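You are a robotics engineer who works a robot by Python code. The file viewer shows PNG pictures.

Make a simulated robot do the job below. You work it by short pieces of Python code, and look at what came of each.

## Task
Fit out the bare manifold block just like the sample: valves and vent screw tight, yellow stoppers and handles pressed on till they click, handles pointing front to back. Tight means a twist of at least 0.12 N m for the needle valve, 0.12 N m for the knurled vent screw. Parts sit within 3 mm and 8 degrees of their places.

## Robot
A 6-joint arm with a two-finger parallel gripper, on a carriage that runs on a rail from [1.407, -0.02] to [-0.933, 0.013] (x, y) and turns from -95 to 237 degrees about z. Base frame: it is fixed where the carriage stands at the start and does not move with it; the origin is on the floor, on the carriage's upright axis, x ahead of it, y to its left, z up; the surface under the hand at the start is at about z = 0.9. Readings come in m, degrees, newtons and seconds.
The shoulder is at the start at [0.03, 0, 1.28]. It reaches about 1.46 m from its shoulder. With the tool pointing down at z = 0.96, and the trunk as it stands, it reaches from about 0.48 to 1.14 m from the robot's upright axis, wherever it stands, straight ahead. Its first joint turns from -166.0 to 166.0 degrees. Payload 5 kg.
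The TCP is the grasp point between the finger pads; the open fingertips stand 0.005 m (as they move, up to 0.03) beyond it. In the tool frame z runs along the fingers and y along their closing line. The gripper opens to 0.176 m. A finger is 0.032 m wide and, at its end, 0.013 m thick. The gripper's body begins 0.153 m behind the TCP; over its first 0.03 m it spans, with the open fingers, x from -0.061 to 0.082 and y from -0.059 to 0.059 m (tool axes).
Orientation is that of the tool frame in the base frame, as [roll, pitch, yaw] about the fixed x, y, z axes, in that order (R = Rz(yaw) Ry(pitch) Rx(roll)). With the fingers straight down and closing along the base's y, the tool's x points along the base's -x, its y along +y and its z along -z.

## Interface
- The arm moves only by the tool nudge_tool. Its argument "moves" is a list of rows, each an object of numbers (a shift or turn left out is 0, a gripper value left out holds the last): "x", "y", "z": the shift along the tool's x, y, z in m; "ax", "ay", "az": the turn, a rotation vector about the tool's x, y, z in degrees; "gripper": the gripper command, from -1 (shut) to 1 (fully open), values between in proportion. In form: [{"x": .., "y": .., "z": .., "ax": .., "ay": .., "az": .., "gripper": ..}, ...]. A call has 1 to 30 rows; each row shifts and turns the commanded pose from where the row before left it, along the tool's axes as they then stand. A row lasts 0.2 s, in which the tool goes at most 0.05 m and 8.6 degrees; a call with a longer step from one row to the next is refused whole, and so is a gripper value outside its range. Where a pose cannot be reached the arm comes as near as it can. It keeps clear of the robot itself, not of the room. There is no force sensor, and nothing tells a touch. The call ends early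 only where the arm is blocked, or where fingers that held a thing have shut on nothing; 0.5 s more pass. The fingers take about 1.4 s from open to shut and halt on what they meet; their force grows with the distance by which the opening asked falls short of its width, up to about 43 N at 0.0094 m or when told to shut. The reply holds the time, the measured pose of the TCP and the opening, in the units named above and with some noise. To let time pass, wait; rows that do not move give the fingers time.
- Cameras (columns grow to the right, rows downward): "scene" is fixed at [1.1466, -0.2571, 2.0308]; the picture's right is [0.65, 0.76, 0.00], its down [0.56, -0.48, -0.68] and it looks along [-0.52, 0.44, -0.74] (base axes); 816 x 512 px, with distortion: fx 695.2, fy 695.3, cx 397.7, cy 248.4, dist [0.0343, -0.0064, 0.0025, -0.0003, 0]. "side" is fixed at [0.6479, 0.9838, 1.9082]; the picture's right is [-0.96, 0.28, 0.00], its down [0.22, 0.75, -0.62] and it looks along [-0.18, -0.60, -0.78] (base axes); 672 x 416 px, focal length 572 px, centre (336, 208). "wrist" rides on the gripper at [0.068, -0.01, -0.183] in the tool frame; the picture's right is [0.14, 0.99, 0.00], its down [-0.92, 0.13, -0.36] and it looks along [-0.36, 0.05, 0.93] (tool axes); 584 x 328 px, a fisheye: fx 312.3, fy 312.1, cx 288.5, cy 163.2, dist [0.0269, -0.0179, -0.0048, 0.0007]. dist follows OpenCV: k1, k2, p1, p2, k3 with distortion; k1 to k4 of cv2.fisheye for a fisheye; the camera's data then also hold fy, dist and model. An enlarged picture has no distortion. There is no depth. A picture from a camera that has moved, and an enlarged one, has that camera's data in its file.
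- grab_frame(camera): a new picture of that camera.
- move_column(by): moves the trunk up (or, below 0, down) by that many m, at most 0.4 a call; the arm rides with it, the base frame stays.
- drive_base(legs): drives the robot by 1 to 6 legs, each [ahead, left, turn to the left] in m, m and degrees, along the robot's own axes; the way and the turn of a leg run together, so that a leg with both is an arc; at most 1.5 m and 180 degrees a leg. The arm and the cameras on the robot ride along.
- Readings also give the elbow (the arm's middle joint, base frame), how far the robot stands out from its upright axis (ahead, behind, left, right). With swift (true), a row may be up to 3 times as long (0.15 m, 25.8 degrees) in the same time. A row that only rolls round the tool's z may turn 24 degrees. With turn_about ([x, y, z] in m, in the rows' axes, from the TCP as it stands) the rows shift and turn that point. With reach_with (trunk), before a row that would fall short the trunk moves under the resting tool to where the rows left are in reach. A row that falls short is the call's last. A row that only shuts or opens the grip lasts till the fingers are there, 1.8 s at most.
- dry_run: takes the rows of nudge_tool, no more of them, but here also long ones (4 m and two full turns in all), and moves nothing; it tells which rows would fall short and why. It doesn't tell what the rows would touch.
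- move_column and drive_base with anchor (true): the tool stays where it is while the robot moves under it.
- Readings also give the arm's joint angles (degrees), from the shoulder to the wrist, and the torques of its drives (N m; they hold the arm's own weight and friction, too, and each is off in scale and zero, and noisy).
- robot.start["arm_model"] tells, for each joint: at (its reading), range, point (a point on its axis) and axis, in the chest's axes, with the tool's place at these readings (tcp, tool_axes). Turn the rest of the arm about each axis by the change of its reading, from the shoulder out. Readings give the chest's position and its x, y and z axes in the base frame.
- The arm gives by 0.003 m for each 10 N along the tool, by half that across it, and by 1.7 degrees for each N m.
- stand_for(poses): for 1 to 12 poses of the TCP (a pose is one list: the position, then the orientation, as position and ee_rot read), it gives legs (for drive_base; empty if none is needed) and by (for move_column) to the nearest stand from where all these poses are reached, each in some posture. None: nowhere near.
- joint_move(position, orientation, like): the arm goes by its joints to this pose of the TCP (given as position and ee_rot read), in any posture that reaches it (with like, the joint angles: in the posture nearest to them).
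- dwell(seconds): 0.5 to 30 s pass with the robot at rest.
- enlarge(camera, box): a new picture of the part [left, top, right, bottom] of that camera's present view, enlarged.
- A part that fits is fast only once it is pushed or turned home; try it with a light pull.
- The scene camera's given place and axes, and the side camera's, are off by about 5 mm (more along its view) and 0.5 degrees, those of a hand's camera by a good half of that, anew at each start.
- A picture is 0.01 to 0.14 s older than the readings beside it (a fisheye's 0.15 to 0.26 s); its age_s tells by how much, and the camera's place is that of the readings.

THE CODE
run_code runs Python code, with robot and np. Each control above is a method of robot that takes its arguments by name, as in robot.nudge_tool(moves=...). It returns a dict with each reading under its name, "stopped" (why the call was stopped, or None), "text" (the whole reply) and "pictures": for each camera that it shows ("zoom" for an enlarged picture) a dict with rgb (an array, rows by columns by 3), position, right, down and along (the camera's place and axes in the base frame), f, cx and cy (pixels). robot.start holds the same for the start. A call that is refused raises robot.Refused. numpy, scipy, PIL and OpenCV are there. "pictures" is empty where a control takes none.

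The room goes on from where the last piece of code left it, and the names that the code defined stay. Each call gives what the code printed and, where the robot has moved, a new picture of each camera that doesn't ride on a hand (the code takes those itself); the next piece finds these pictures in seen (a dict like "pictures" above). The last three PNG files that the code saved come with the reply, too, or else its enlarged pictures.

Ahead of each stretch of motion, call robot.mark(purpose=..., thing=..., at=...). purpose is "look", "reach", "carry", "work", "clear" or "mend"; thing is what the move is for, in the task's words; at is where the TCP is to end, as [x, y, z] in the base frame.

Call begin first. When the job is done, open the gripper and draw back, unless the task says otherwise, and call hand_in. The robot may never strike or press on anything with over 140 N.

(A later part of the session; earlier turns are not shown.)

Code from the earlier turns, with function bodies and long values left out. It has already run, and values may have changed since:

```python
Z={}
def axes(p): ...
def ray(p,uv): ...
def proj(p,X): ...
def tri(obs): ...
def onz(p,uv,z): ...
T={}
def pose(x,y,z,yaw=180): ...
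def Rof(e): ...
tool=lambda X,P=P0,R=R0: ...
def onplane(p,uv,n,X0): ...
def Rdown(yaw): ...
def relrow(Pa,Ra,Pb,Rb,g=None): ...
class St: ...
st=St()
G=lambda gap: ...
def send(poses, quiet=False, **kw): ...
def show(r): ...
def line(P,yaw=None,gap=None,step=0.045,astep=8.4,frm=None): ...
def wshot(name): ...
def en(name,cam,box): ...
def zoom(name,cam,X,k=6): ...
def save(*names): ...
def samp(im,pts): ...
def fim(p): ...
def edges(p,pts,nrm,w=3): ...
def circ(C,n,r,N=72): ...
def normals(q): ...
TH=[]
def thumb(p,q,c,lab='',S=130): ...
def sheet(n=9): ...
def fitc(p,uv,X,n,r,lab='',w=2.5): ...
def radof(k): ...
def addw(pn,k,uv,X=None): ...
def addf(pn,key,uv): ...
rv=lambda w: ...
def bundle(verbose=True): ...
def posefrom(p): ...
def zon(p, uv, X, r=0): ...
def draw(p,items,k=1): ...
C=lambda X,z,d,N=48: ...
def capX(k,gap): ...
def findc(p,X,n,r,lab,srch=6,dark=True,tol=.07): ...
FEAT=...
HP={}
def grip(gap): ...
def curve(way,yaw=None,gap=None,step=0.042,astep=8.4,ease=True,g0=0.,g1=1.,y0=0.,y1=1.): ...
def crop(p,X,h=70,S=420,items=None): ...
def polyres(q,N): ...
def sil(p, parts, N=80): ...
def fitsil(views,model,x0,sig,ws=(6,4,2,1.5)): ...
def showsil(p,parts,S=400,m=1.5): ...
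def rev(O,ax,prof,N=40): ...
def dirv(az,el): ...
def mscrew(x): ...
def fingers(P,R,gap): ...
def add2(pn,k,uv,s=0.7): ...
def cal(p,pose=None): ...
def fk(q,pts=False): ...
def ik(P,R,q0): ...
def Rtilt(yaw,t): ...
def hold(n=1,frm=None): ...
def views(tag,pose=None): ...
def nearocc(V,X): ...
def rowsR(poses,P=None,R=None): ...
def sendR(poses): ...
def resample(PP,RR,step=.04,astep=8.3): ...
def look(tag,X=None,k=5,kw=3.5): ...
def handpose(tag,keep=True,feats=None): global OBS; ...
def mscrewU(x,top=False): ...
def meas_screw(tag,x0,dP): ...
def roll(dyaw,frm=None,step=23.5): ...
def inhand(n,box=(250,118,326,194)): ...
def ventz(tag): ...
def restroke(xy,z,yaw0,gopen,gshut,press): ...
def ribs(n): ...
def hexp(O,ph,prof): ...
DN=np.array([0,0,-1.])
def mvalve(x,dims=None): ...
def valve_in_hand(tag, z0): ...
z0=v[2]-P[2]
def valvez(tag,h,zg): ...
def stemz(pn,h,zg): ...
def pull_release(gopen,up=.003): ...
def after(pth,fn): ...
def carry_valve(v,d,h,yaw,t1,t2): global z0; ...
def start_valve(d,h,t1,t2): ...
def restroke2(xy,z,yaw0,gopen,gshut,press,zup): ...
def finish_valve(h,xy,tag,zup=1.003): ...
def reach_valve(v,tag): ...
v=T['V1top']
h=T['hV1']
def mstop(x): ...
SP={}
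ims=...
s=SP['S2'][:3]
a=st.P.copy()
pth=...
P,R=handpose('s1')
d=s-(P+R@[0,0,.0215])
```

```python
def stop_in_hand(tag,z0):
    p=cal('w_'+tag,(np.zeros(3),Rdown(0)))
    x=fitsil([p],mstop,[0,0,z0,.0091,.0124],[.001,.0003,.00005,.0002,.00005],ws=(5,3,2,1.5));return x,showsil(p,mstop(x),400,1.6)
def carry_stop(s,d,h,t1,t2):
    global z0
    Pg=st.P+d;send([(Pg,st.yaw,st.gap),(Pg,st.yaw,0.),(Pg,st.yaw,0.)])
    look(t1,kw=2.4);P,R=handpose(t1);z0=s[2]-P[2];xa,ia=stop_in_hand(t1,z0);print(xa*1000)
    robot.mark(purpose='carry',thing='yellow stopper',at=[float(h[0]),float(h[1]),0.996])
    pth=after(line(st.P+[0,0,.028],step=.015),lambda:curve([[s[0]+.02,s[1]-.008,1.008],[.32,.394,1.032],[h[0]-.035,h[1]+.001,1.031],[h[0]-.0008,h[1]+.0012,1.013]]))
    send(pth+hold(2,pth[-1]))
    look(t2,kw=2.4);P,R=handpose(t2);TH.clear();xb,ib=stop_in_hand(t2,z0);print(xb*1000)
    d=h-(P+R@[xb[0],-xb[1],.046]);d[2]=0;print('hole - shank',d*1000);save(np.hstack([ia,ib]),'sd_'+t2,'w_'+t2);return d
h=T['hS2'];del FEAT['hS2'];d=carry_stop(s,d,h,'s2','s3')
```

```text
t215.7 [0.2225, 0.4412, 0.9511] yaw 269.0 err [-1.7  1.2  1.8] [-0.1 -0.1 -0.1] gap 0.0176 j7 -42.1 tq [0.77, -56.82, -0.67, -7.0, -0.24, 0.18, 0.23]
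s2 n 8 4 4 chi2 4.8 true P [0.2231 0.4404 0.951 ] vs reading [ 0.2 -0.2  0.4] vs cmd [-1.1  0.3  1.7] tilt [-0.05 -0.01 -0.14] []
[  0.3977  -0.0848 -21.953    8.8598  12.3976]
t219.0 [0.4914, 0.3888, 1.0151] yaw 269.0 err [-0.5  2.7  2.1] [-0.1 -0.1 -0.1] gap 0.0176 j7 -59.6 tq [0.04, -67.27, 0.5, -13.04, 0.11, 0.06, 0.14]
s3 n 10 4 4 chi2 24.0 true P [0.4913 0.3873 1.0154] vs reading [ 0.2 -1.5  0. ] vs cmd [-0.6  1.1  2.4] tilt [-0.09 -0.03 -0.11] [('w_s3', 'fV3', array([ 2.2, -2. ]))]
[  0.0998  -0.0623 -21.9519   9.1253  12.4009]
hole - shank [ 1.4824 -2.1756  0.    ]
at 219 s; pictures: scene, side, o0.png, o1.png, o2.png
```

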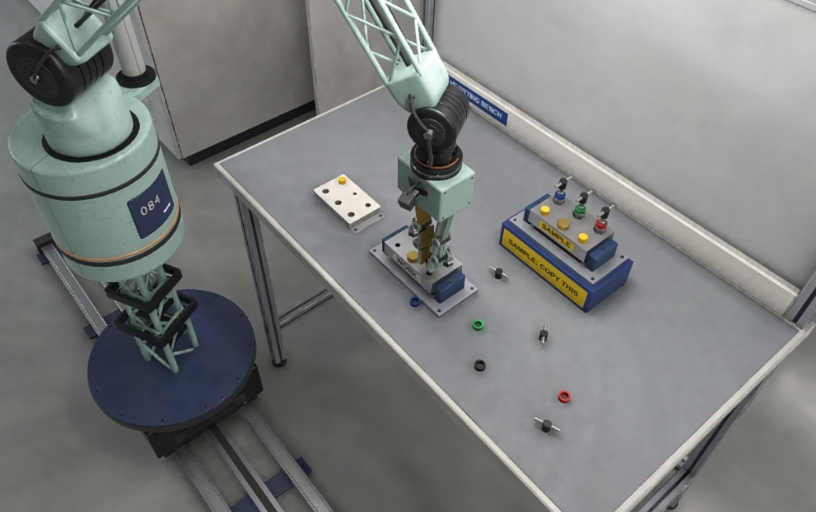

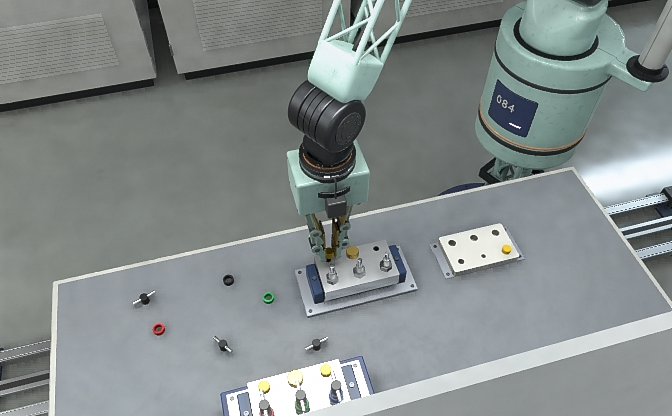

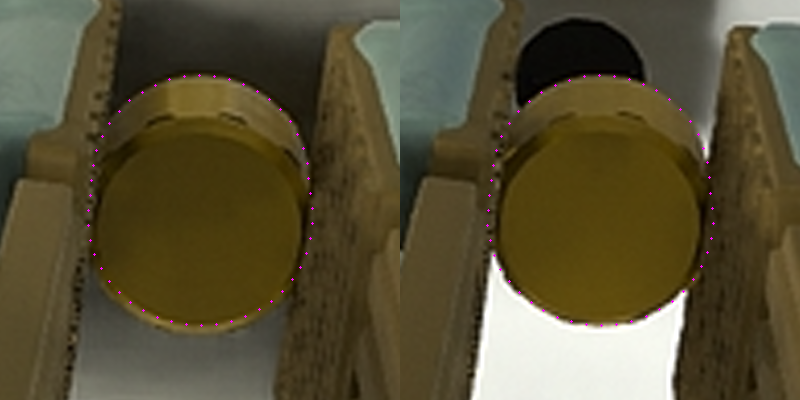

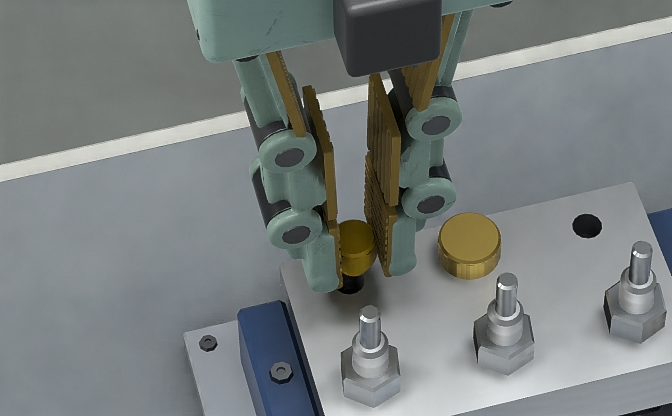

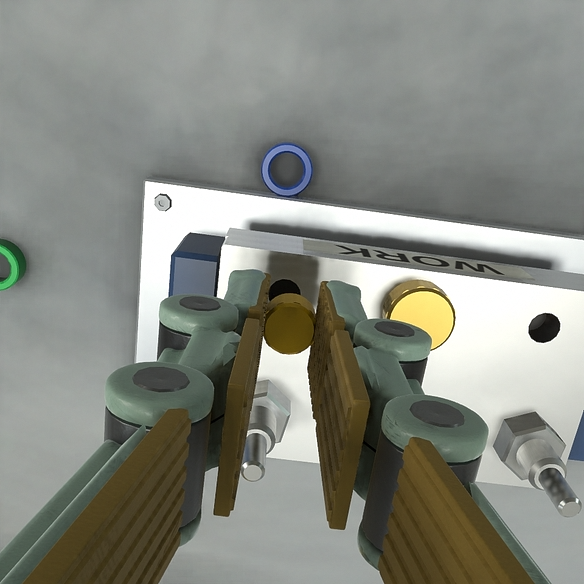

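```python
def align_stop(d,h,tag,z=1.007):
    Pn=st.P+d;Pn[2]=z;send(hold(3,(Pn,st.yaw,0.)))
    look(tag,kw=2.4);P,R=handpose(tag);TH.clear();xb,ib=stop_in_hand(tag,z0);print(xb*1000)
    d=h-(P+R@[xb[0],-xb[1],.046]);d[2]=0;print('hole - shank',d*1000)
    save(np.hstack([ib,crop(cal('w_'+tag,(P,R)),h,50,400,[C(h,h[2],.0119,24)])]),'sd_'+tag,'w_'+tag);return d
d=align_stop(d,h,'s4');zoom('w_blue','wrist',[.5,.343,.906],8);Z['w_blue']['pose']=HP['s4']
```

```text
t219.7 [0.4928, 0.3853, 1.0081] yaw 269.0 err [-0.6  1.3  1.1] [-0.1 -0.1 -0.1] gap 0.0176 j7 -59.9 tq [-0.27, -66.9, -0.06, -13.4, -0.14, 0.21, 0.13]
s4 n 10 4 4 chi2 7.1 true P [0.4931 0.3848 1.009 ] vs reading [ 0.5 -0.3  0.1] vs cmd [-0.3  0.9  2. ] tilt [ 0.01 -0.04 -0.17] []
[  0.0999  -0.1097 -21.9518   9.1228  12.4013]
hole - shank [-0.3436  0.1972  0.    ]
at 220 s; pictures: scene, side, o0.png, o1.png, o2.png
```

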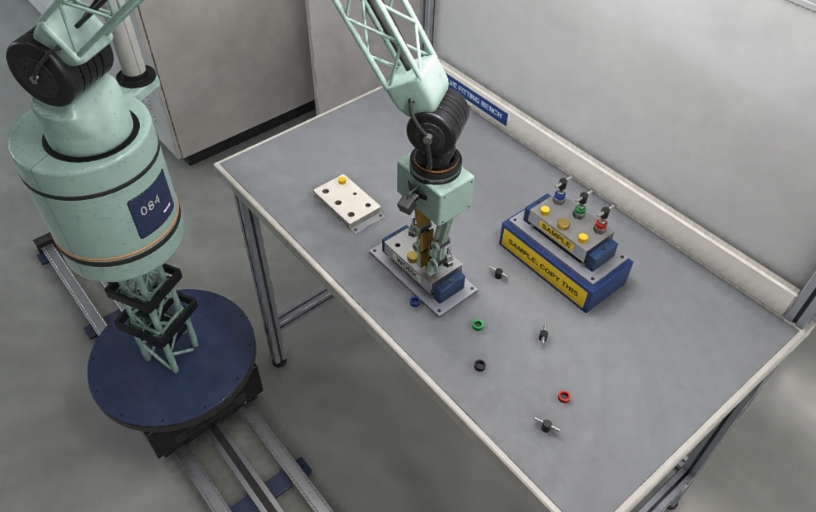

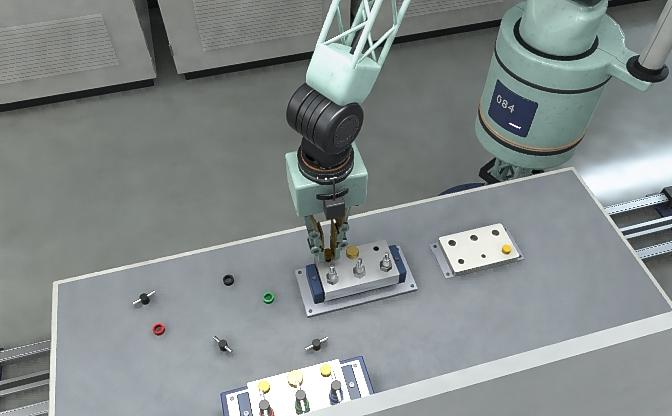

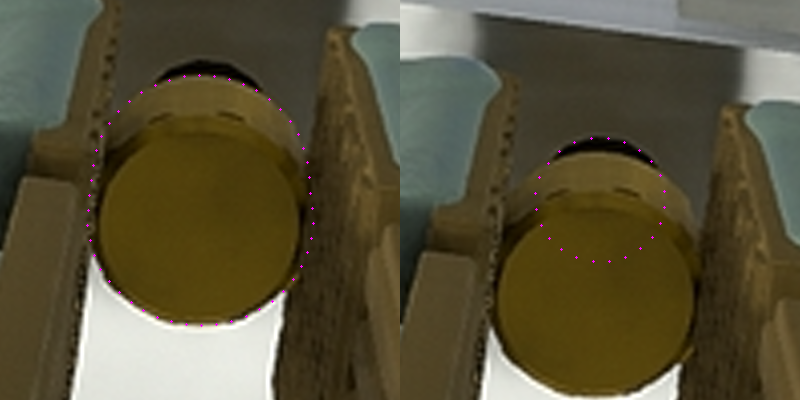

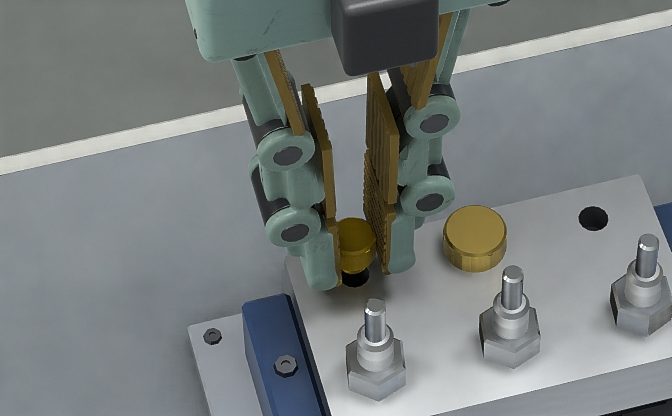

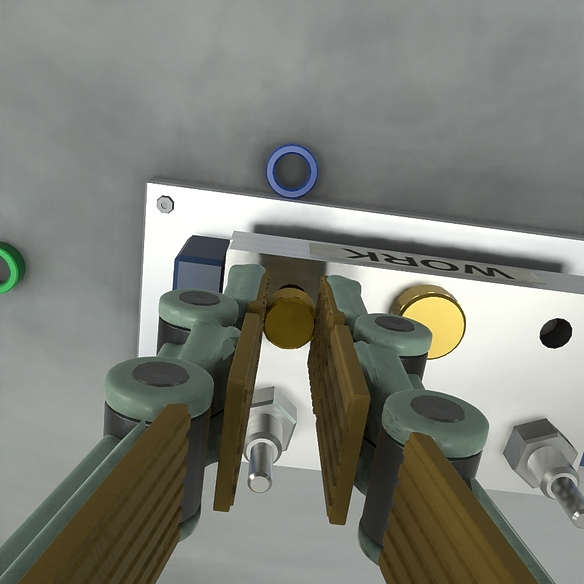

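```python
def stop_height(tag,h):
    look(tag,kw=2.4);P,R=handpose(tag,feats={});TH.clear();xb,ib=stop_in_hand(tag,z0);print('in hand',xb*1000,'top above block by hand',(P[2]+z0-h[2])*1000)
    p=cal('sd_'+tag);x=fitsil([p],mstop,[h[0],h[1],P[2]+z0,.0091,.0124],[.0002,.00005,.002,.00005,.00005],ws=(4,3,2,1.5));print('by side',(x[2]-h[2])*1000)
    save(np.hstack([ib,showsil(p,mstop(x))]),'sd_'+tag)
robot.mark(purpose='work',thing='yellow stopper',at=[float(h[0]),float(h[1]),0.9934])
Pn=st.P+d;pth=[(np.array([Pn[0],Pn[1],z]),st.yaw,0.) for z in(1.003,.999,.995,.9915,.9885,.9855)];send(pth+hold(2,pth[-1]))
stop_height('s5',h)
```

```text
t221.4 [0.4927, 0.3854, 0.9926] yaw 269.0 err [-0.3  1.2  7.1] [-0.1 -0.3 -0.2] gap 0.0176 j7 -59.4 tq [6.18, -54.36, -0.12, -7.42, 0.68, 0.58, -0.68]
s5 n 8 4 4 chi2 9.2 true P [0.4927 0.385  0.993 ] vs reading [ 0.1 -0.7  0.8] vs cmd [-0.4  0.8  7.5] tilt [-0.08 -0.29 -0.18] []
in hand [  0.006   -0.1043 -21.9517   9.1196  12.401 ] top above block by hand 11.708801100298372
by side 11.572971249137254
at 221 s; pictures: scene, side, o2.png, o0.png, o1.png
```

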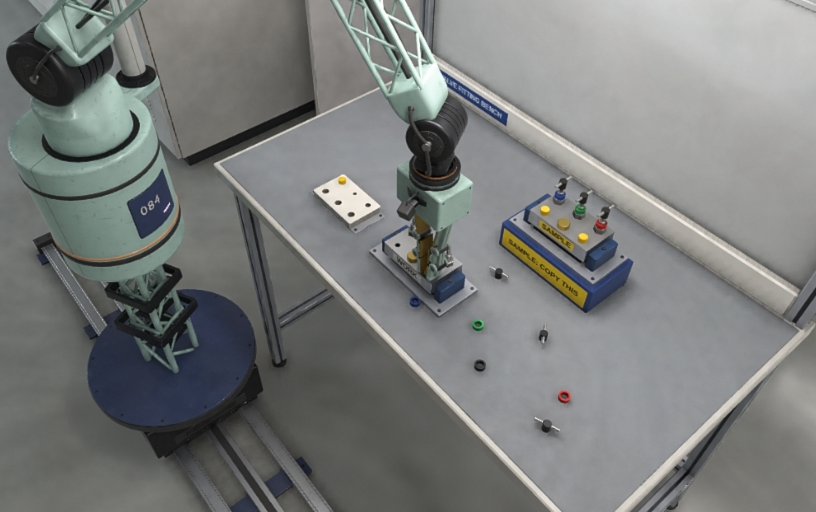

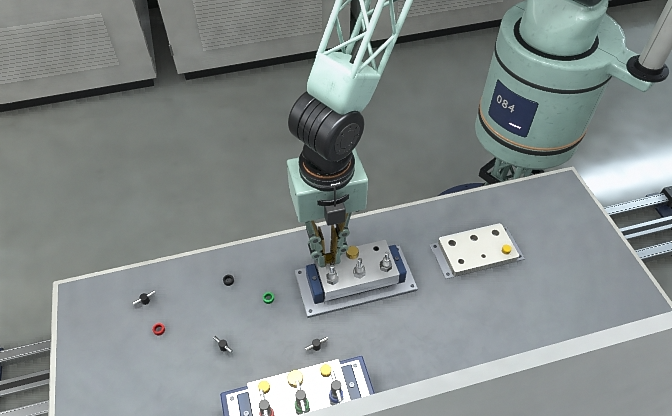

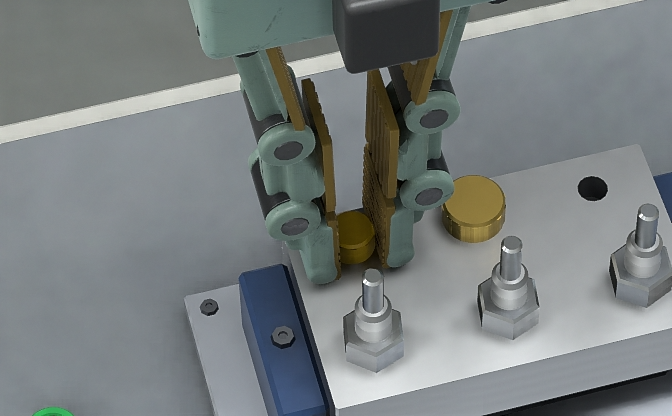

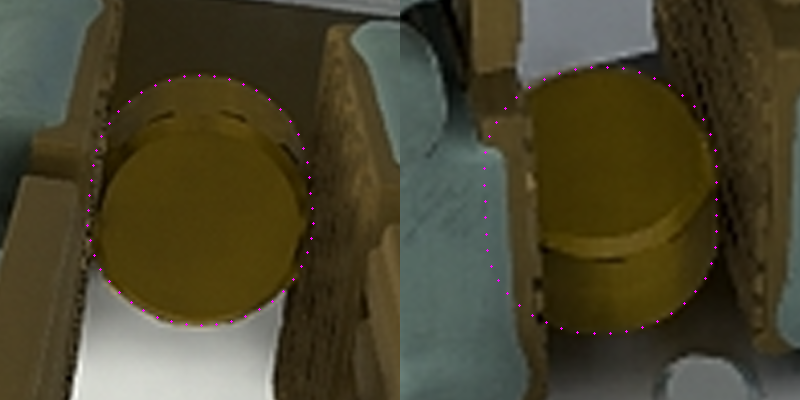

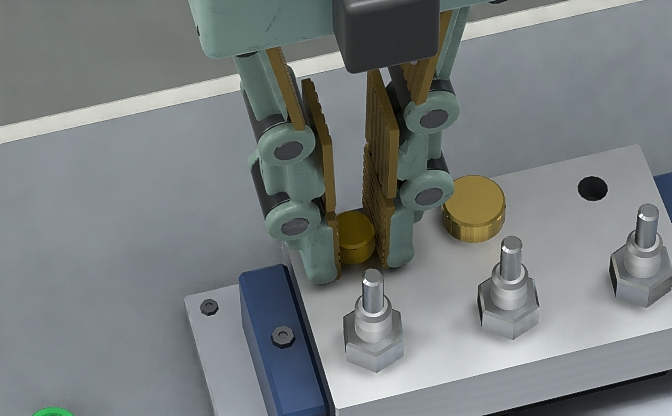

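```python
Pn=st.P.copy();pth=[(np.array([Pn[0],Pn[1],z]),st.yaw,0.) for z in(.991,.9945)];send(pth+hold(1,pth[-1]))
stop_height('s6',h)
```

```text
t222.1 [0.4928, 0.3851, 0.9926] yaw 269.0 err [-0.2  0.9 -1.9] [ 0.4 -0.1 -0.2] gap 0.0176 j7 -60.4 tq [5.47, -70.1, -0.74, -12.96, -0.44, 1.33, -0.63]
s6 n 8 4 4 chi2 10.7 true P [0.4927 0.3847 0.993 ] vs reading [ 0.4 -1.1  0.5] vs cmd [-0.3  0.5 -1.5] tilt [ 0.39 -0.03 -0.24] []
in hand [  0.0551  -0.081  -21.9518   9.125   12.4008] top above block by hand 11.717360403547872
by side 11.722623576547075
at 222 s; pictures: scene, side, o2.png, o0.png, o1.png
```

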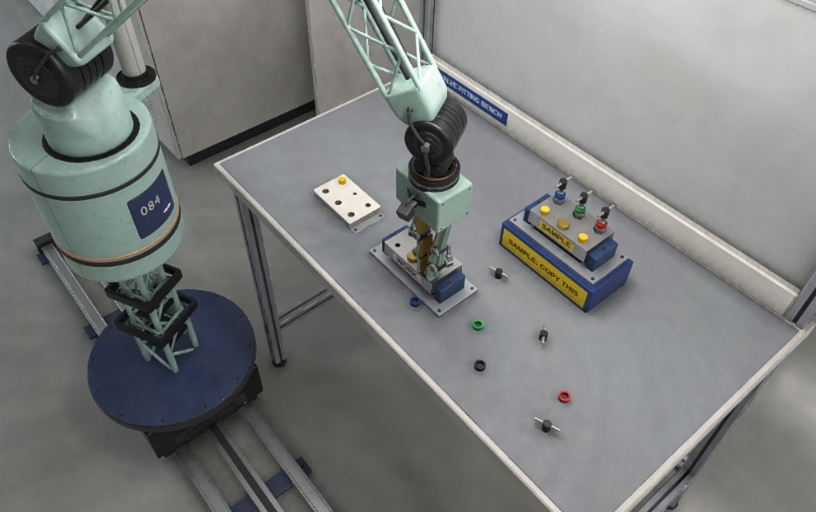

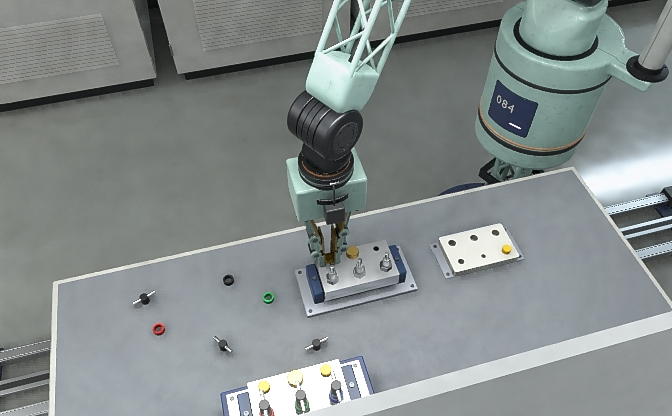

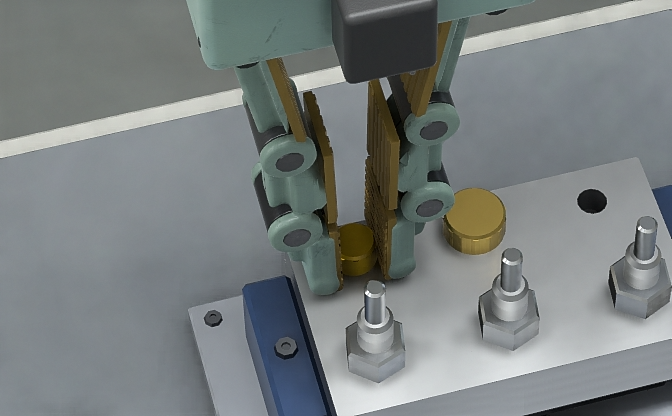

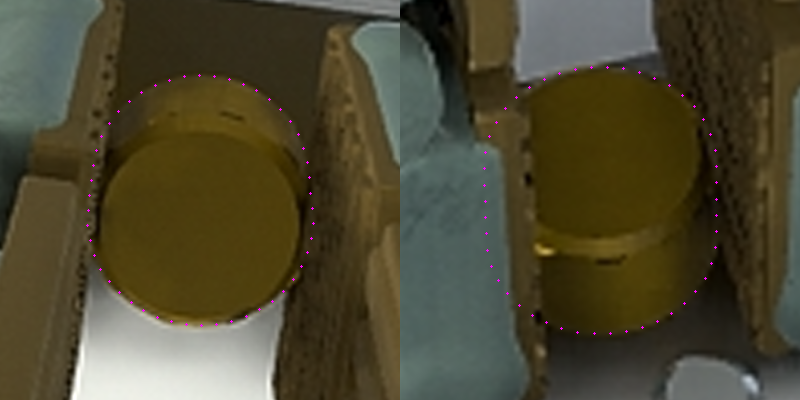

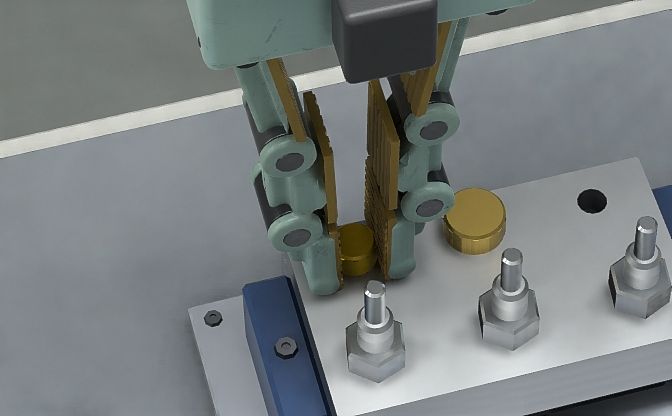

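```python
a=st.P.copy();a[2]=.9925;send([(a,st.yaw,0.),(a,st.yaw,.028)],quiet=True)
s=SP['S1'][:3];robot.mark(purpose='reach',thing='yellow stopper',at=[float(s[0]),float(s[1]),0.950])
pth=curve([[a[0],a[1],1.008],[a[0]-.03,a[1],1.02],[.33,.39,1.018],[s[0]+.04,s[1]-.008,.99],[s[0]+.0009,s[1]-.0002,0.97],[s[0]+.0009,s[1]-.0002,0.9492]])
send(pth+hold(2,pth[-1]))
look('s7',kw=2.4);P,R=handpose('s7');TH.clear();d=s-(P+R@[0,0,.0215]);print('stopper - grip point',d*1000);assert np.abs(d).max()<.0025
def carry_stop(s,d,h,t1,t2):
    global z0
    Pg=st.P+d;send([(Pg,st.yaw,st.gap),(Pg,st.yaw,0.),(Pg,st.yaw,0.)])
    look(t1,kw=2.4);P,R=handpose(t1);z0=s[2]-P[2];xa,ia=stop_in_hand(t1,z0);print(xa*1000)
    robot.mark(purpose='carry',thing='yellow stopper',at=[float(h[0]),float(h[1]),0.996])
    pth=after(line(st.P+[0,0,.028],step=.015),lambda:curve([[s[0]+.02,s[1]-.005,1.003],[.29,.398,1.026],[h[0]-.03,h[1]+.002,1.024],[h[0]+.0004,h[1]-.0008,1.008]]))
    send(pth+hold(2,pth[-1]))
    look(t2,kw=2.4);P,R=handpose(t2);TH.clear();xb,ib=stop_in_hand(t2,z0);print(xb*1000)
    d=h-(P+R@[xb[0],-xb[1],.046]);d[2]=0;print('hole - shank',d*1000);save(np.hstack([ia,ib,crop(cal('w_'+t2,(P,R)),h,50,400,[C(h,h[2],.0119,24)])]),'sd_'+t2,'w_'+t2);return d
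h=T['hS1'];del FEAT['hS1'];d=carry_stop(s,d,h,'s8','s9')
```

```text
t226.1 [0.1231, 0.4417, 0.9523] yaw 269.0 err [-0.7 -0.6  3.1] [-0.2 -0.2  0.3] gap 0.0284 j7 -30.4 tq [1.34, -53.33, -0.05, -5.23, -0.3, 0.24, 0.27]
s7 n 8 4 4 chi2 3.4 true P [0.1236 0.4413 0.9515] vs reading [ 0.6 -0.6 -0. ] vs cmd [-0.2 -1.   2.3] tilt [-0.16 -0.15  0.23] []
stopper - grip point [-0.7954  1.3017 -1.0191]
t227.6 [0.1248, 0.4435, 0.9506] yaw 269.0 err [ 1.8 -0.1  2.4] [-0.2 -0.1  0.4] gap 0.018 j7 -30.8 tq [0.07, -55.17, -0.46, -5.28, -0.19, 0.18, 0.09]
s8 n 8 4 4 chi2 10.4 true P [0.1229 0.4433 0.9497] vs reading [-0.8 -0.1 -0.1] vs cmd [-0.1 -0.3  1.5] tilt [-0.18 -0.08  0.36] []
[  0.7372  -0.0737 -20.7656   8.8778  12.3993]
t230.8 [0.3928, 0.3841, 1.0098] yaw 269.0 err [-0.3 -1.6  1.8] [-0.2 -0.1  0.4] gap 0.018 j7 -55.7 tq [-0.29, -61.34, 0.11, -11.51, -0.04, 0.3, 0.08]
s9 n 9 4 4 chi2 10.5 true P [0.3924 0.3845 1.01  ] vs reading [0.2 0.2 0.3] vs cmd [-0.6 -1.2  2. ] tilt [-0.15 -0.09  0.31] []
[  0.4352  -0.1084 -20.7646   9.1061  12.4015]
hole - shank [0.2804 2.503  0.    ]
at 231 s; pictures: scene, side, o0.png, o1.png, o2.png
```

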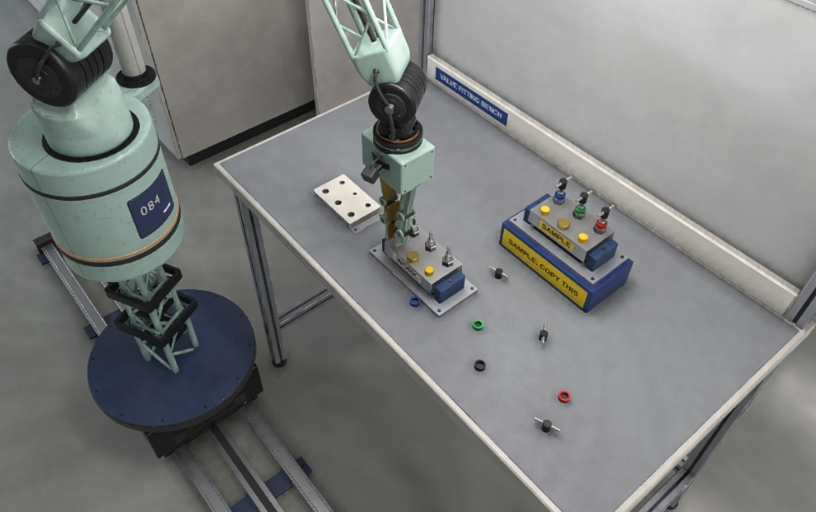

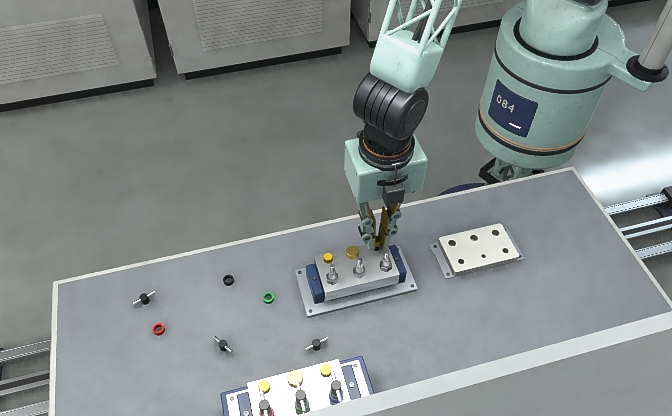

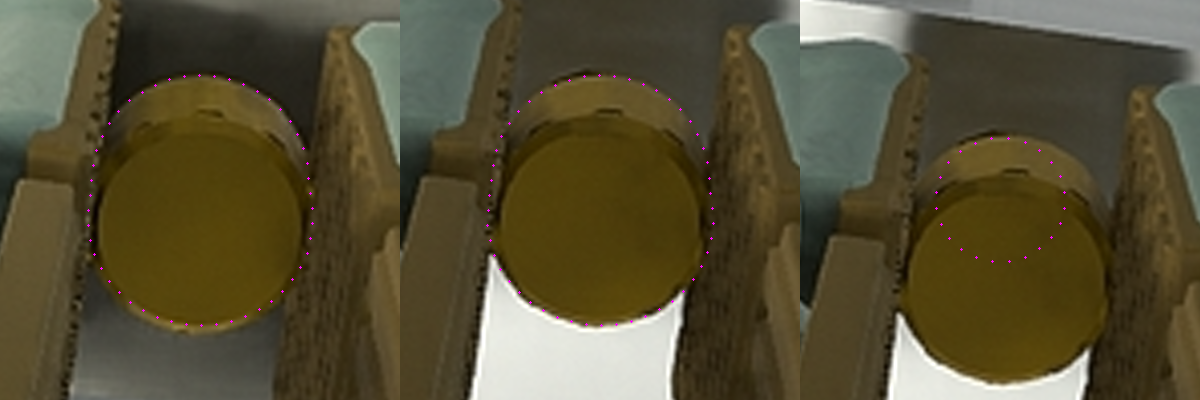

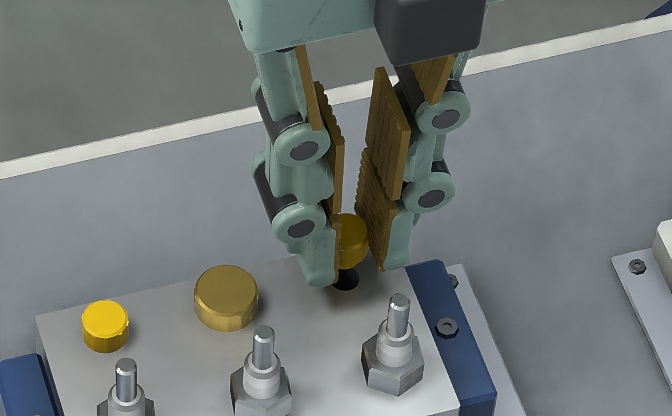

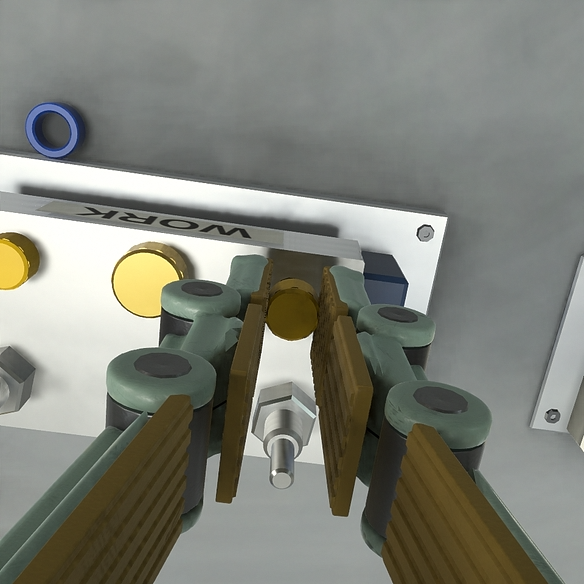

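```python
d=align_stop(d+[.0001,-.0002,0],h,'s10',z=1.0055)
```

```text
t231.4 [0.393, 0.3878, 1.0065] yaw 269.0 err [-0.4 -0.2  1. ] [-0.1 -0.1  0.4] gap 0.018 j7 -55.6 tq [0.59, -60.94, -0.63, -11.2, -0.03, 0.41, 0.0]
s10 n 9 4 4 chi2 18.1 true P [0.393  0.3869 1.0068] vs reading [ 0.7 -1.   0.3] vs cmd [-0.5 -1.1  1.3] tilt [-0.08 -0.12  0.36] [('w_s10', 'fV1', array([-0.8, -1.5]))]
[  0.4288  -0.0535 -20.7646   9.1189  12.4016]
hole - shank [-0.3326  0.1159  0.    ]
at 231 s; pictures: scene, side, o0.png, o1.png, o2.png
```

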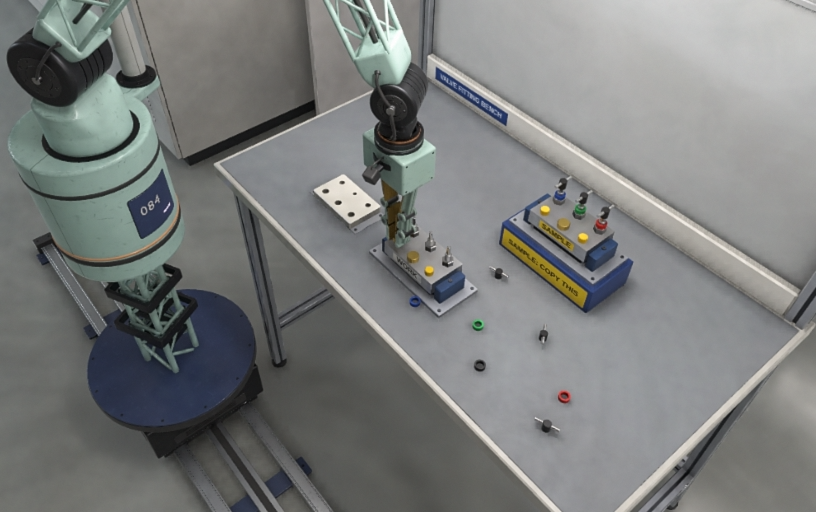

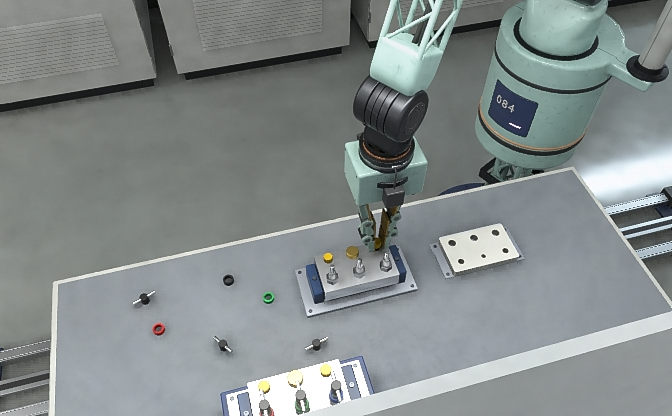

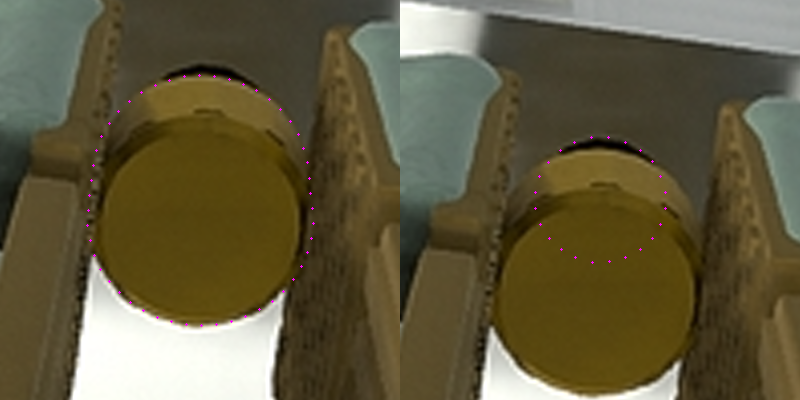

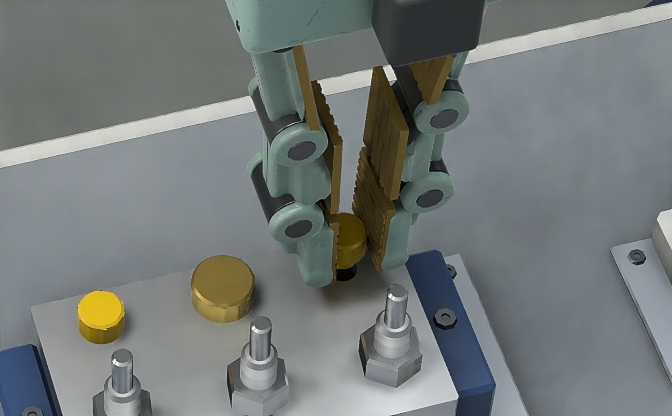

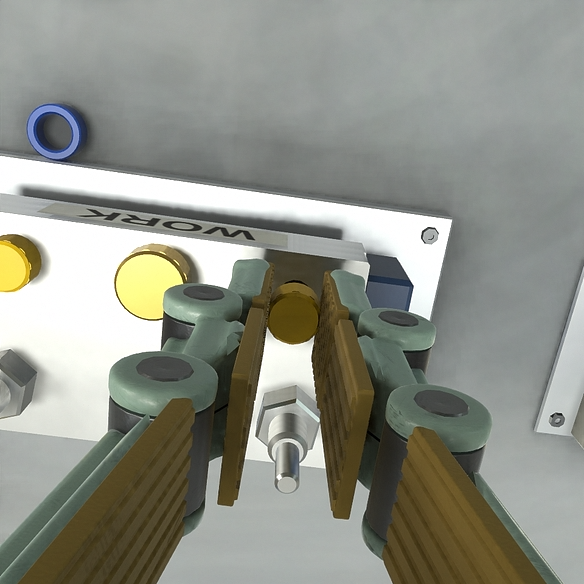

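```python
robot.mark(purpose='work',thing='yellow stopper',at=[float(h[0]),float(h[1]),0.992])
Pn=st.P+d;pth=[(np.array([Pn[0],Pn[1],z]),st.yaw,0.) for z in(1.002,.998,.994,.9905,.9875,.9845)];send(pth+hold(2,pth[-1]))
stop_height('s11',h)
assert HP['s11'][0][2]+z0-h[2]<.0123
pth=[(np.array([Pn[0],Pn[1],z]),st.yaw,0.) for z in(.990,.9936)];send(pth+hold(1,pth[-1]))
stop_height('s12',h)
```

```text
t233.1 [0.3918, 0.3888, 0.9906] yaw 269.0 err [-1.3  0.7  6.1] [-0.4 -0.1  0.1] gap 0.018 j7 -55.0 tq [1.03, -52.29, -0.74, -11.28, 0.37, -0.81, -0.21]
s11 n 8 4 4 chi2 12.8 true P [0.3926 0.3873 0.9918] vs reading [ 1.1 -0.5  0.4] vs cmd [-0.5 -0.8  7.3] tilt [-0.4  -0.05  0.22] []
in hand [  0.3859  -0.0798 -20.7645   9.1223  12.4018] top above block by hand 11.63044304426164
by side 11.46500359143432
t233.9 [0.3926, 0.3876, 0.9954] yaw 269.0 err [-0.5 -0.5  1.8] [-0.2 -0.1  0.2] gap 0.018 j7 -55.4 tq [0.25, -61.46, -1.67, -11.91, 0.15, -0.57, -0.02]
s12 n 8 4 4 chi2 9.8 true P [0.393  0.3876 0.9952] vs reading [ 0.6 -0.6 -0. ] vs cmd [-0.1 -0.5  1.6] tilt [-0.2  -0.07  0.24] []
in hand [  0.4089  -0.0601 -20.7645   9.1342  12.4019] top above block by hand 15.033928428571098
by side 14.268443309592872
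at 234 s; pictures: scene, side, o2.png, o0.png, o1.png
```

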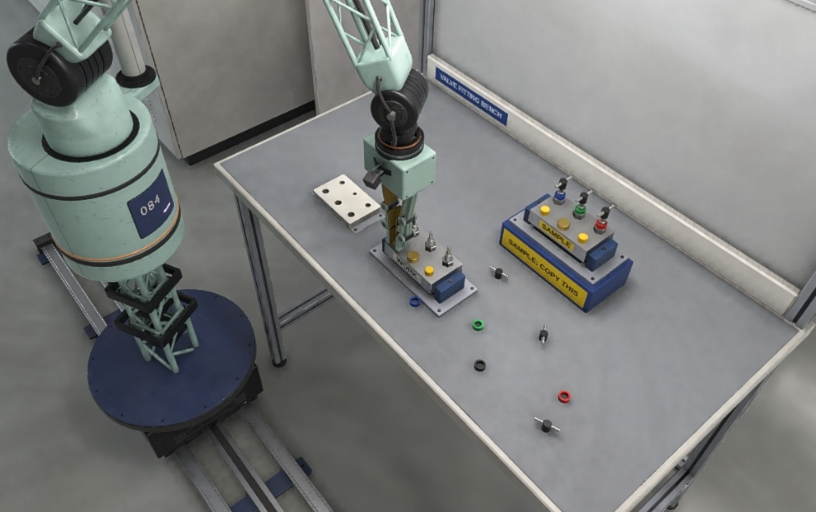

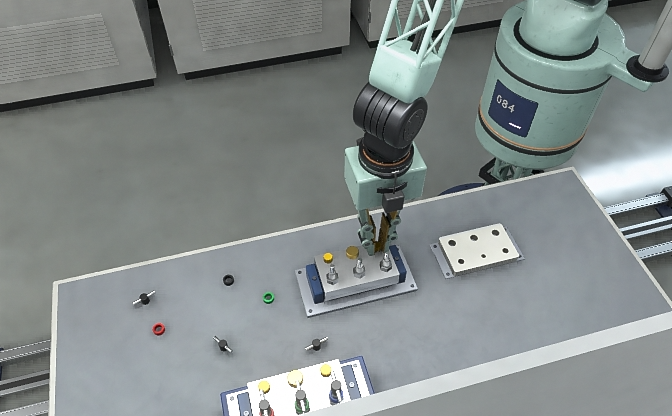

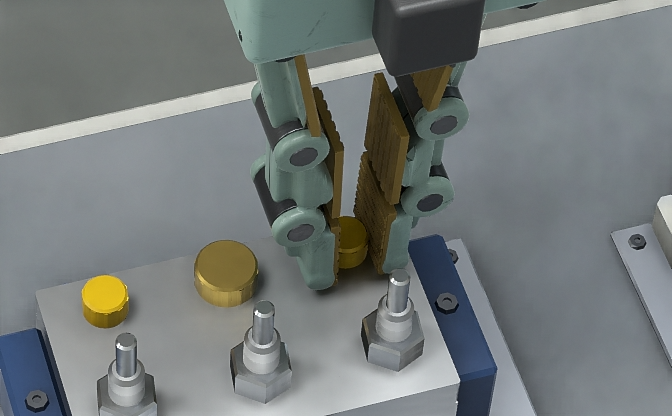

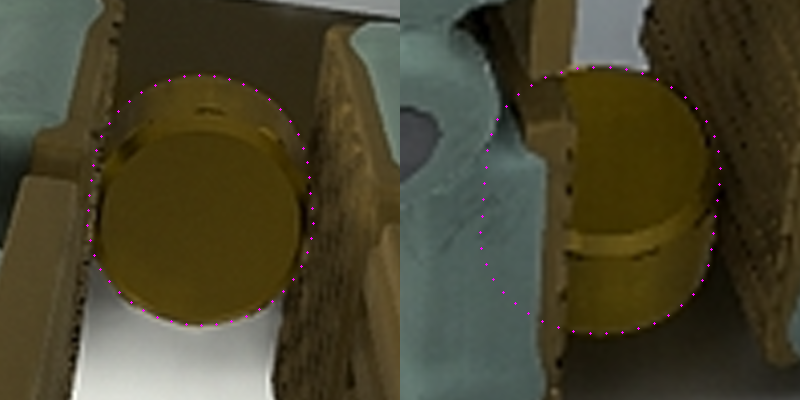

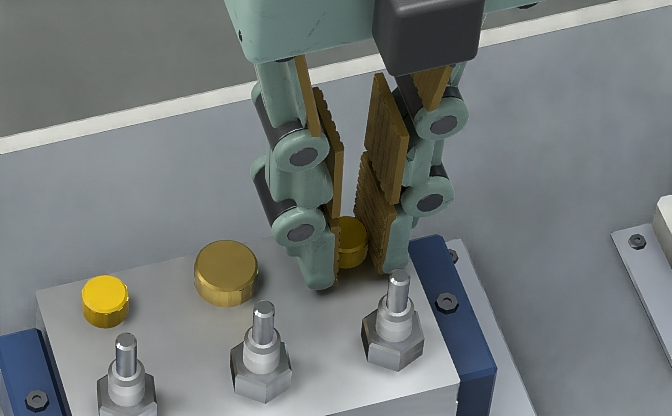

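```python
robot.mark(purpose='work',thing='yellow stopper',at=[float(h[0]),float(h[1]),0.992])
Pn=st.P+[0,-.0003,0];pth=[(np.array([Pn[0],Pn[1],z]),st.yaw,0.) for z in(1.001,1.008)];send(pth+hold(2,pth[-1]))
look('s13',kw=2.4);P,R=handpose('s13');TH.clear();xb,ib=stop_in_hand('s13',z0);d=h-(P+R@[xb[0],-xb[1],.046]);d[2]=0;print(xb*1000,'hole - shank',d*1000);assert np.abs(d).max()<.0015
Pn=st.P+d;pth=[(np.array([Pn[0],Pn[1],z]),st.yaw,0.) for z in(1.005,1.001,.997,.993,.989,.9855,.9825)];send(pth+hold(2,pth[-1]))
stop_height('s14',h)
assert HP['s14'][0][2]+z0-h[2]<.0123
pth=[(np.array([Pn[0],Pn[1],z]),st.yaw,0.) for z in(.987,.990,.9918)];send(pth+hold(1,pth[-1]))
stop_height('s15',h)
```

```text
t234.8 [0.3936, 0.3875, 1.0081] yaw 269.0 err [ 0.5 -0.3  0.1] [-0.2 -0.1  0.3] gap 0.018 j7 -55.6 tq [-1.07, -60.89, 0.32, -12.68, -0.11, 0.5, 0.18]
s13 n 9 4 4 chi2 11.9 true P [0.3938 0.3871 1.009 ] vs reading [-0.  -0.5  0.8] vs cmd [ 0.7 -0.7  1. ] tilt [-0.18 -0.08  0.32] []
[  0.4589  -0.0563 -20.7646   9.1161  12.4016] hole - shank [-1.145   0.0216  0.    ]
t236.7 [0.3921, 0.3886, 0.9922] yaw 269.0 err [0.1 0.8 9.7] [-0.1 -0.1  0.3] gap 0.018 j7 -55.6 tq [1.46, -47.25, -0.68, -9.16, 0.56, 0.0, -0.38]
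s14 n 8 4 4 chi2 13.1 true P [0.3926 0.3871 0.9918] vs reading [ 0.6 -1.1 -0.4] vs cmd [ 0.6 -0.7  9.3] tilt [-0.04 -0.09  0.28] []
in hand [  0.4487  -0.0849 -20.7646   9.1181  12.4018] top above block by hand 11.681266296678427
by side 11.643498870342883
t237.6 [0.3919, 0.3889, 0.9923] yaw 269.0 err [-0.1  1.1  0.5] [-0.7 -0.4  0.2] gap 0.018 j7 -53.5 tq [-1.33, -63.68, -0.33, -11.45, 1.32, 0.6, 0.46]
s15 n 8 4 4 chi2 15.7 true P [0.3923 0.3876 0.9919] vs reading [ 0.7 -1.  -0.8] vs cmd [ 0.3 -0.2  0.1] tilt [-0.71 -0.4   0.23] []
in hand [  0.4466  -0.102  -20.7645   9.1249  12.4015] top above block by hand 11.712473278660429
by side 11.474311828181483
at 238 s; pictures: scene, side, o2.png, o0.png, o1.png
```

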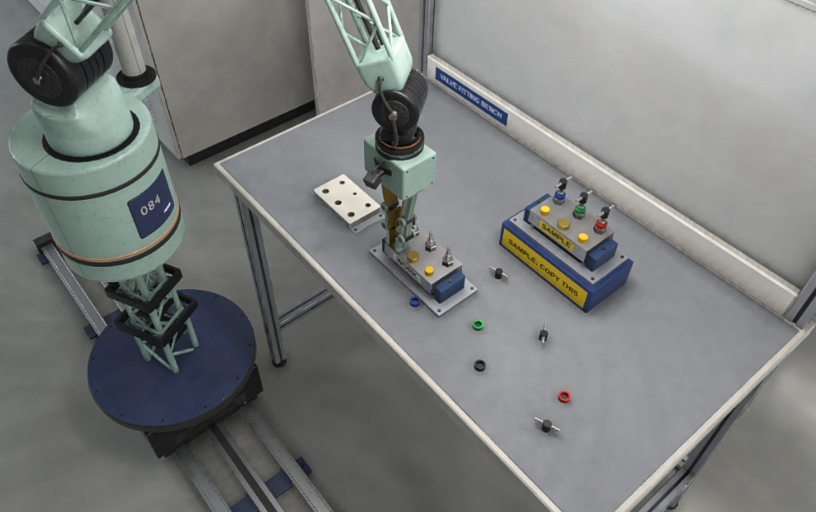

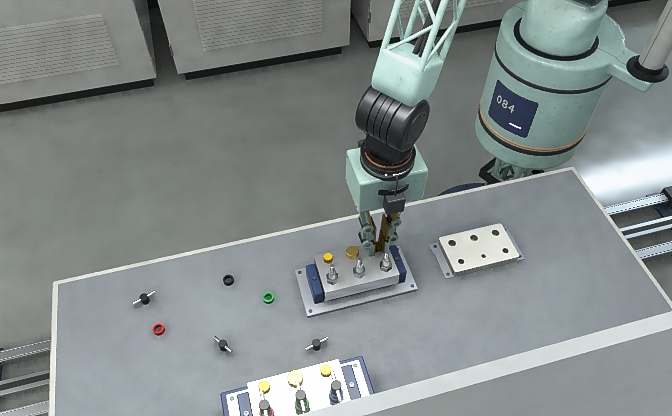

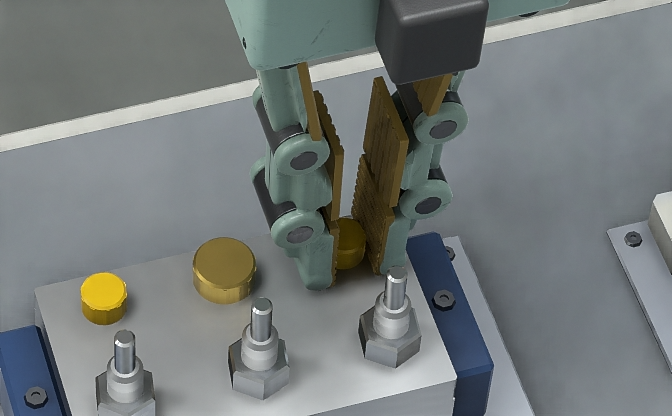

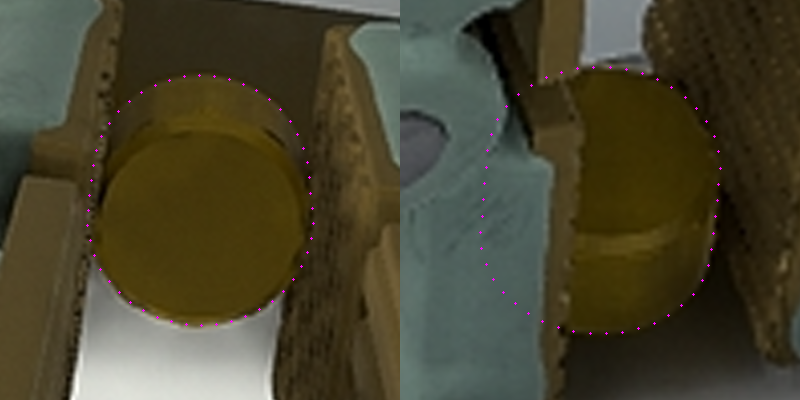

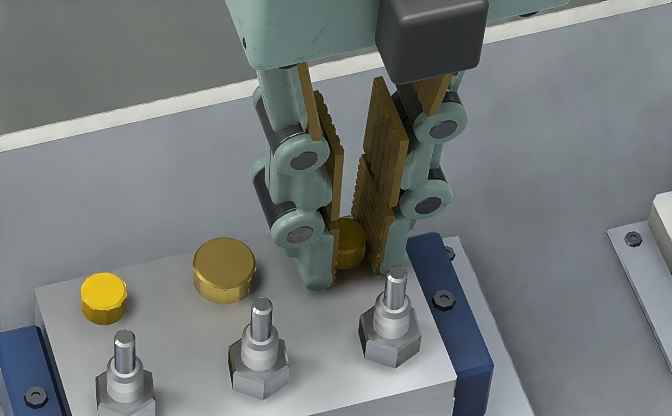

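```python
pth=[(np.array([Pn[0],Pn[1],.993]),st.yaw,0.)]*2;send(pth)
stop_height('s16',h);print(st.r['text'])
```

```text
t238.2 [0.3927, 0.3884, 0.9906] yaw 269.0 err [ 0.7  0.6 -2.4] [1.3 0.3 0.3] gap 0.018 j7 -59.8 tq [-4.57, -66.65, -0.1, -12.18, -1.78, 0.37, 1.13]
s16 n 8 4 4 chi2 16.1 true P [0.3928 0.3864 0.9918] vs reading [ 0.5 -0.7  1.3] vs cmd [ 0.8 -1.4 -1.2] tilt [1.34 0.3  0.21] []
in hand [  0.422   -0.0933 -20.7646   9.1101  12.4009] top above block by hand 11.656274918455445
by side 11.68994751837904
t: 238.2
position: [0.3927, 0.3884, 0.9906]
ee_rot: [179.7, 1.3, -90.7]
finger_gap: 0.018
joint angles: [-6.8, 40.7, 0.0, 117.1, 3.5, 21.7, -59.8]
joint torques: [-4.57, -66.65, -0.1, -12.18, -1.78, 0.37, 1.13]
elbow: [0.2098, 0.262, 1.7448]
joints allow a turn about the tool's z of: [230.0, -110.0]
trunk travel left (down, up): [-0.247, 0.103]
robot x, y, heading: [-0.2016, 0.0021, 25.8]
stands out: [1.707, 0.919, 0.55, 0.943]
chest position: [-0.203, 0.002, 1.2801]
chest axes: [[0.9008, 0.4343, -0.0001], [-0.4343, 0.9008, 0.0007], [0.0004, -0.0006, 1.0]]
at 238 s; pictures: scene, side, o2.png, o0.png, o1.png
```

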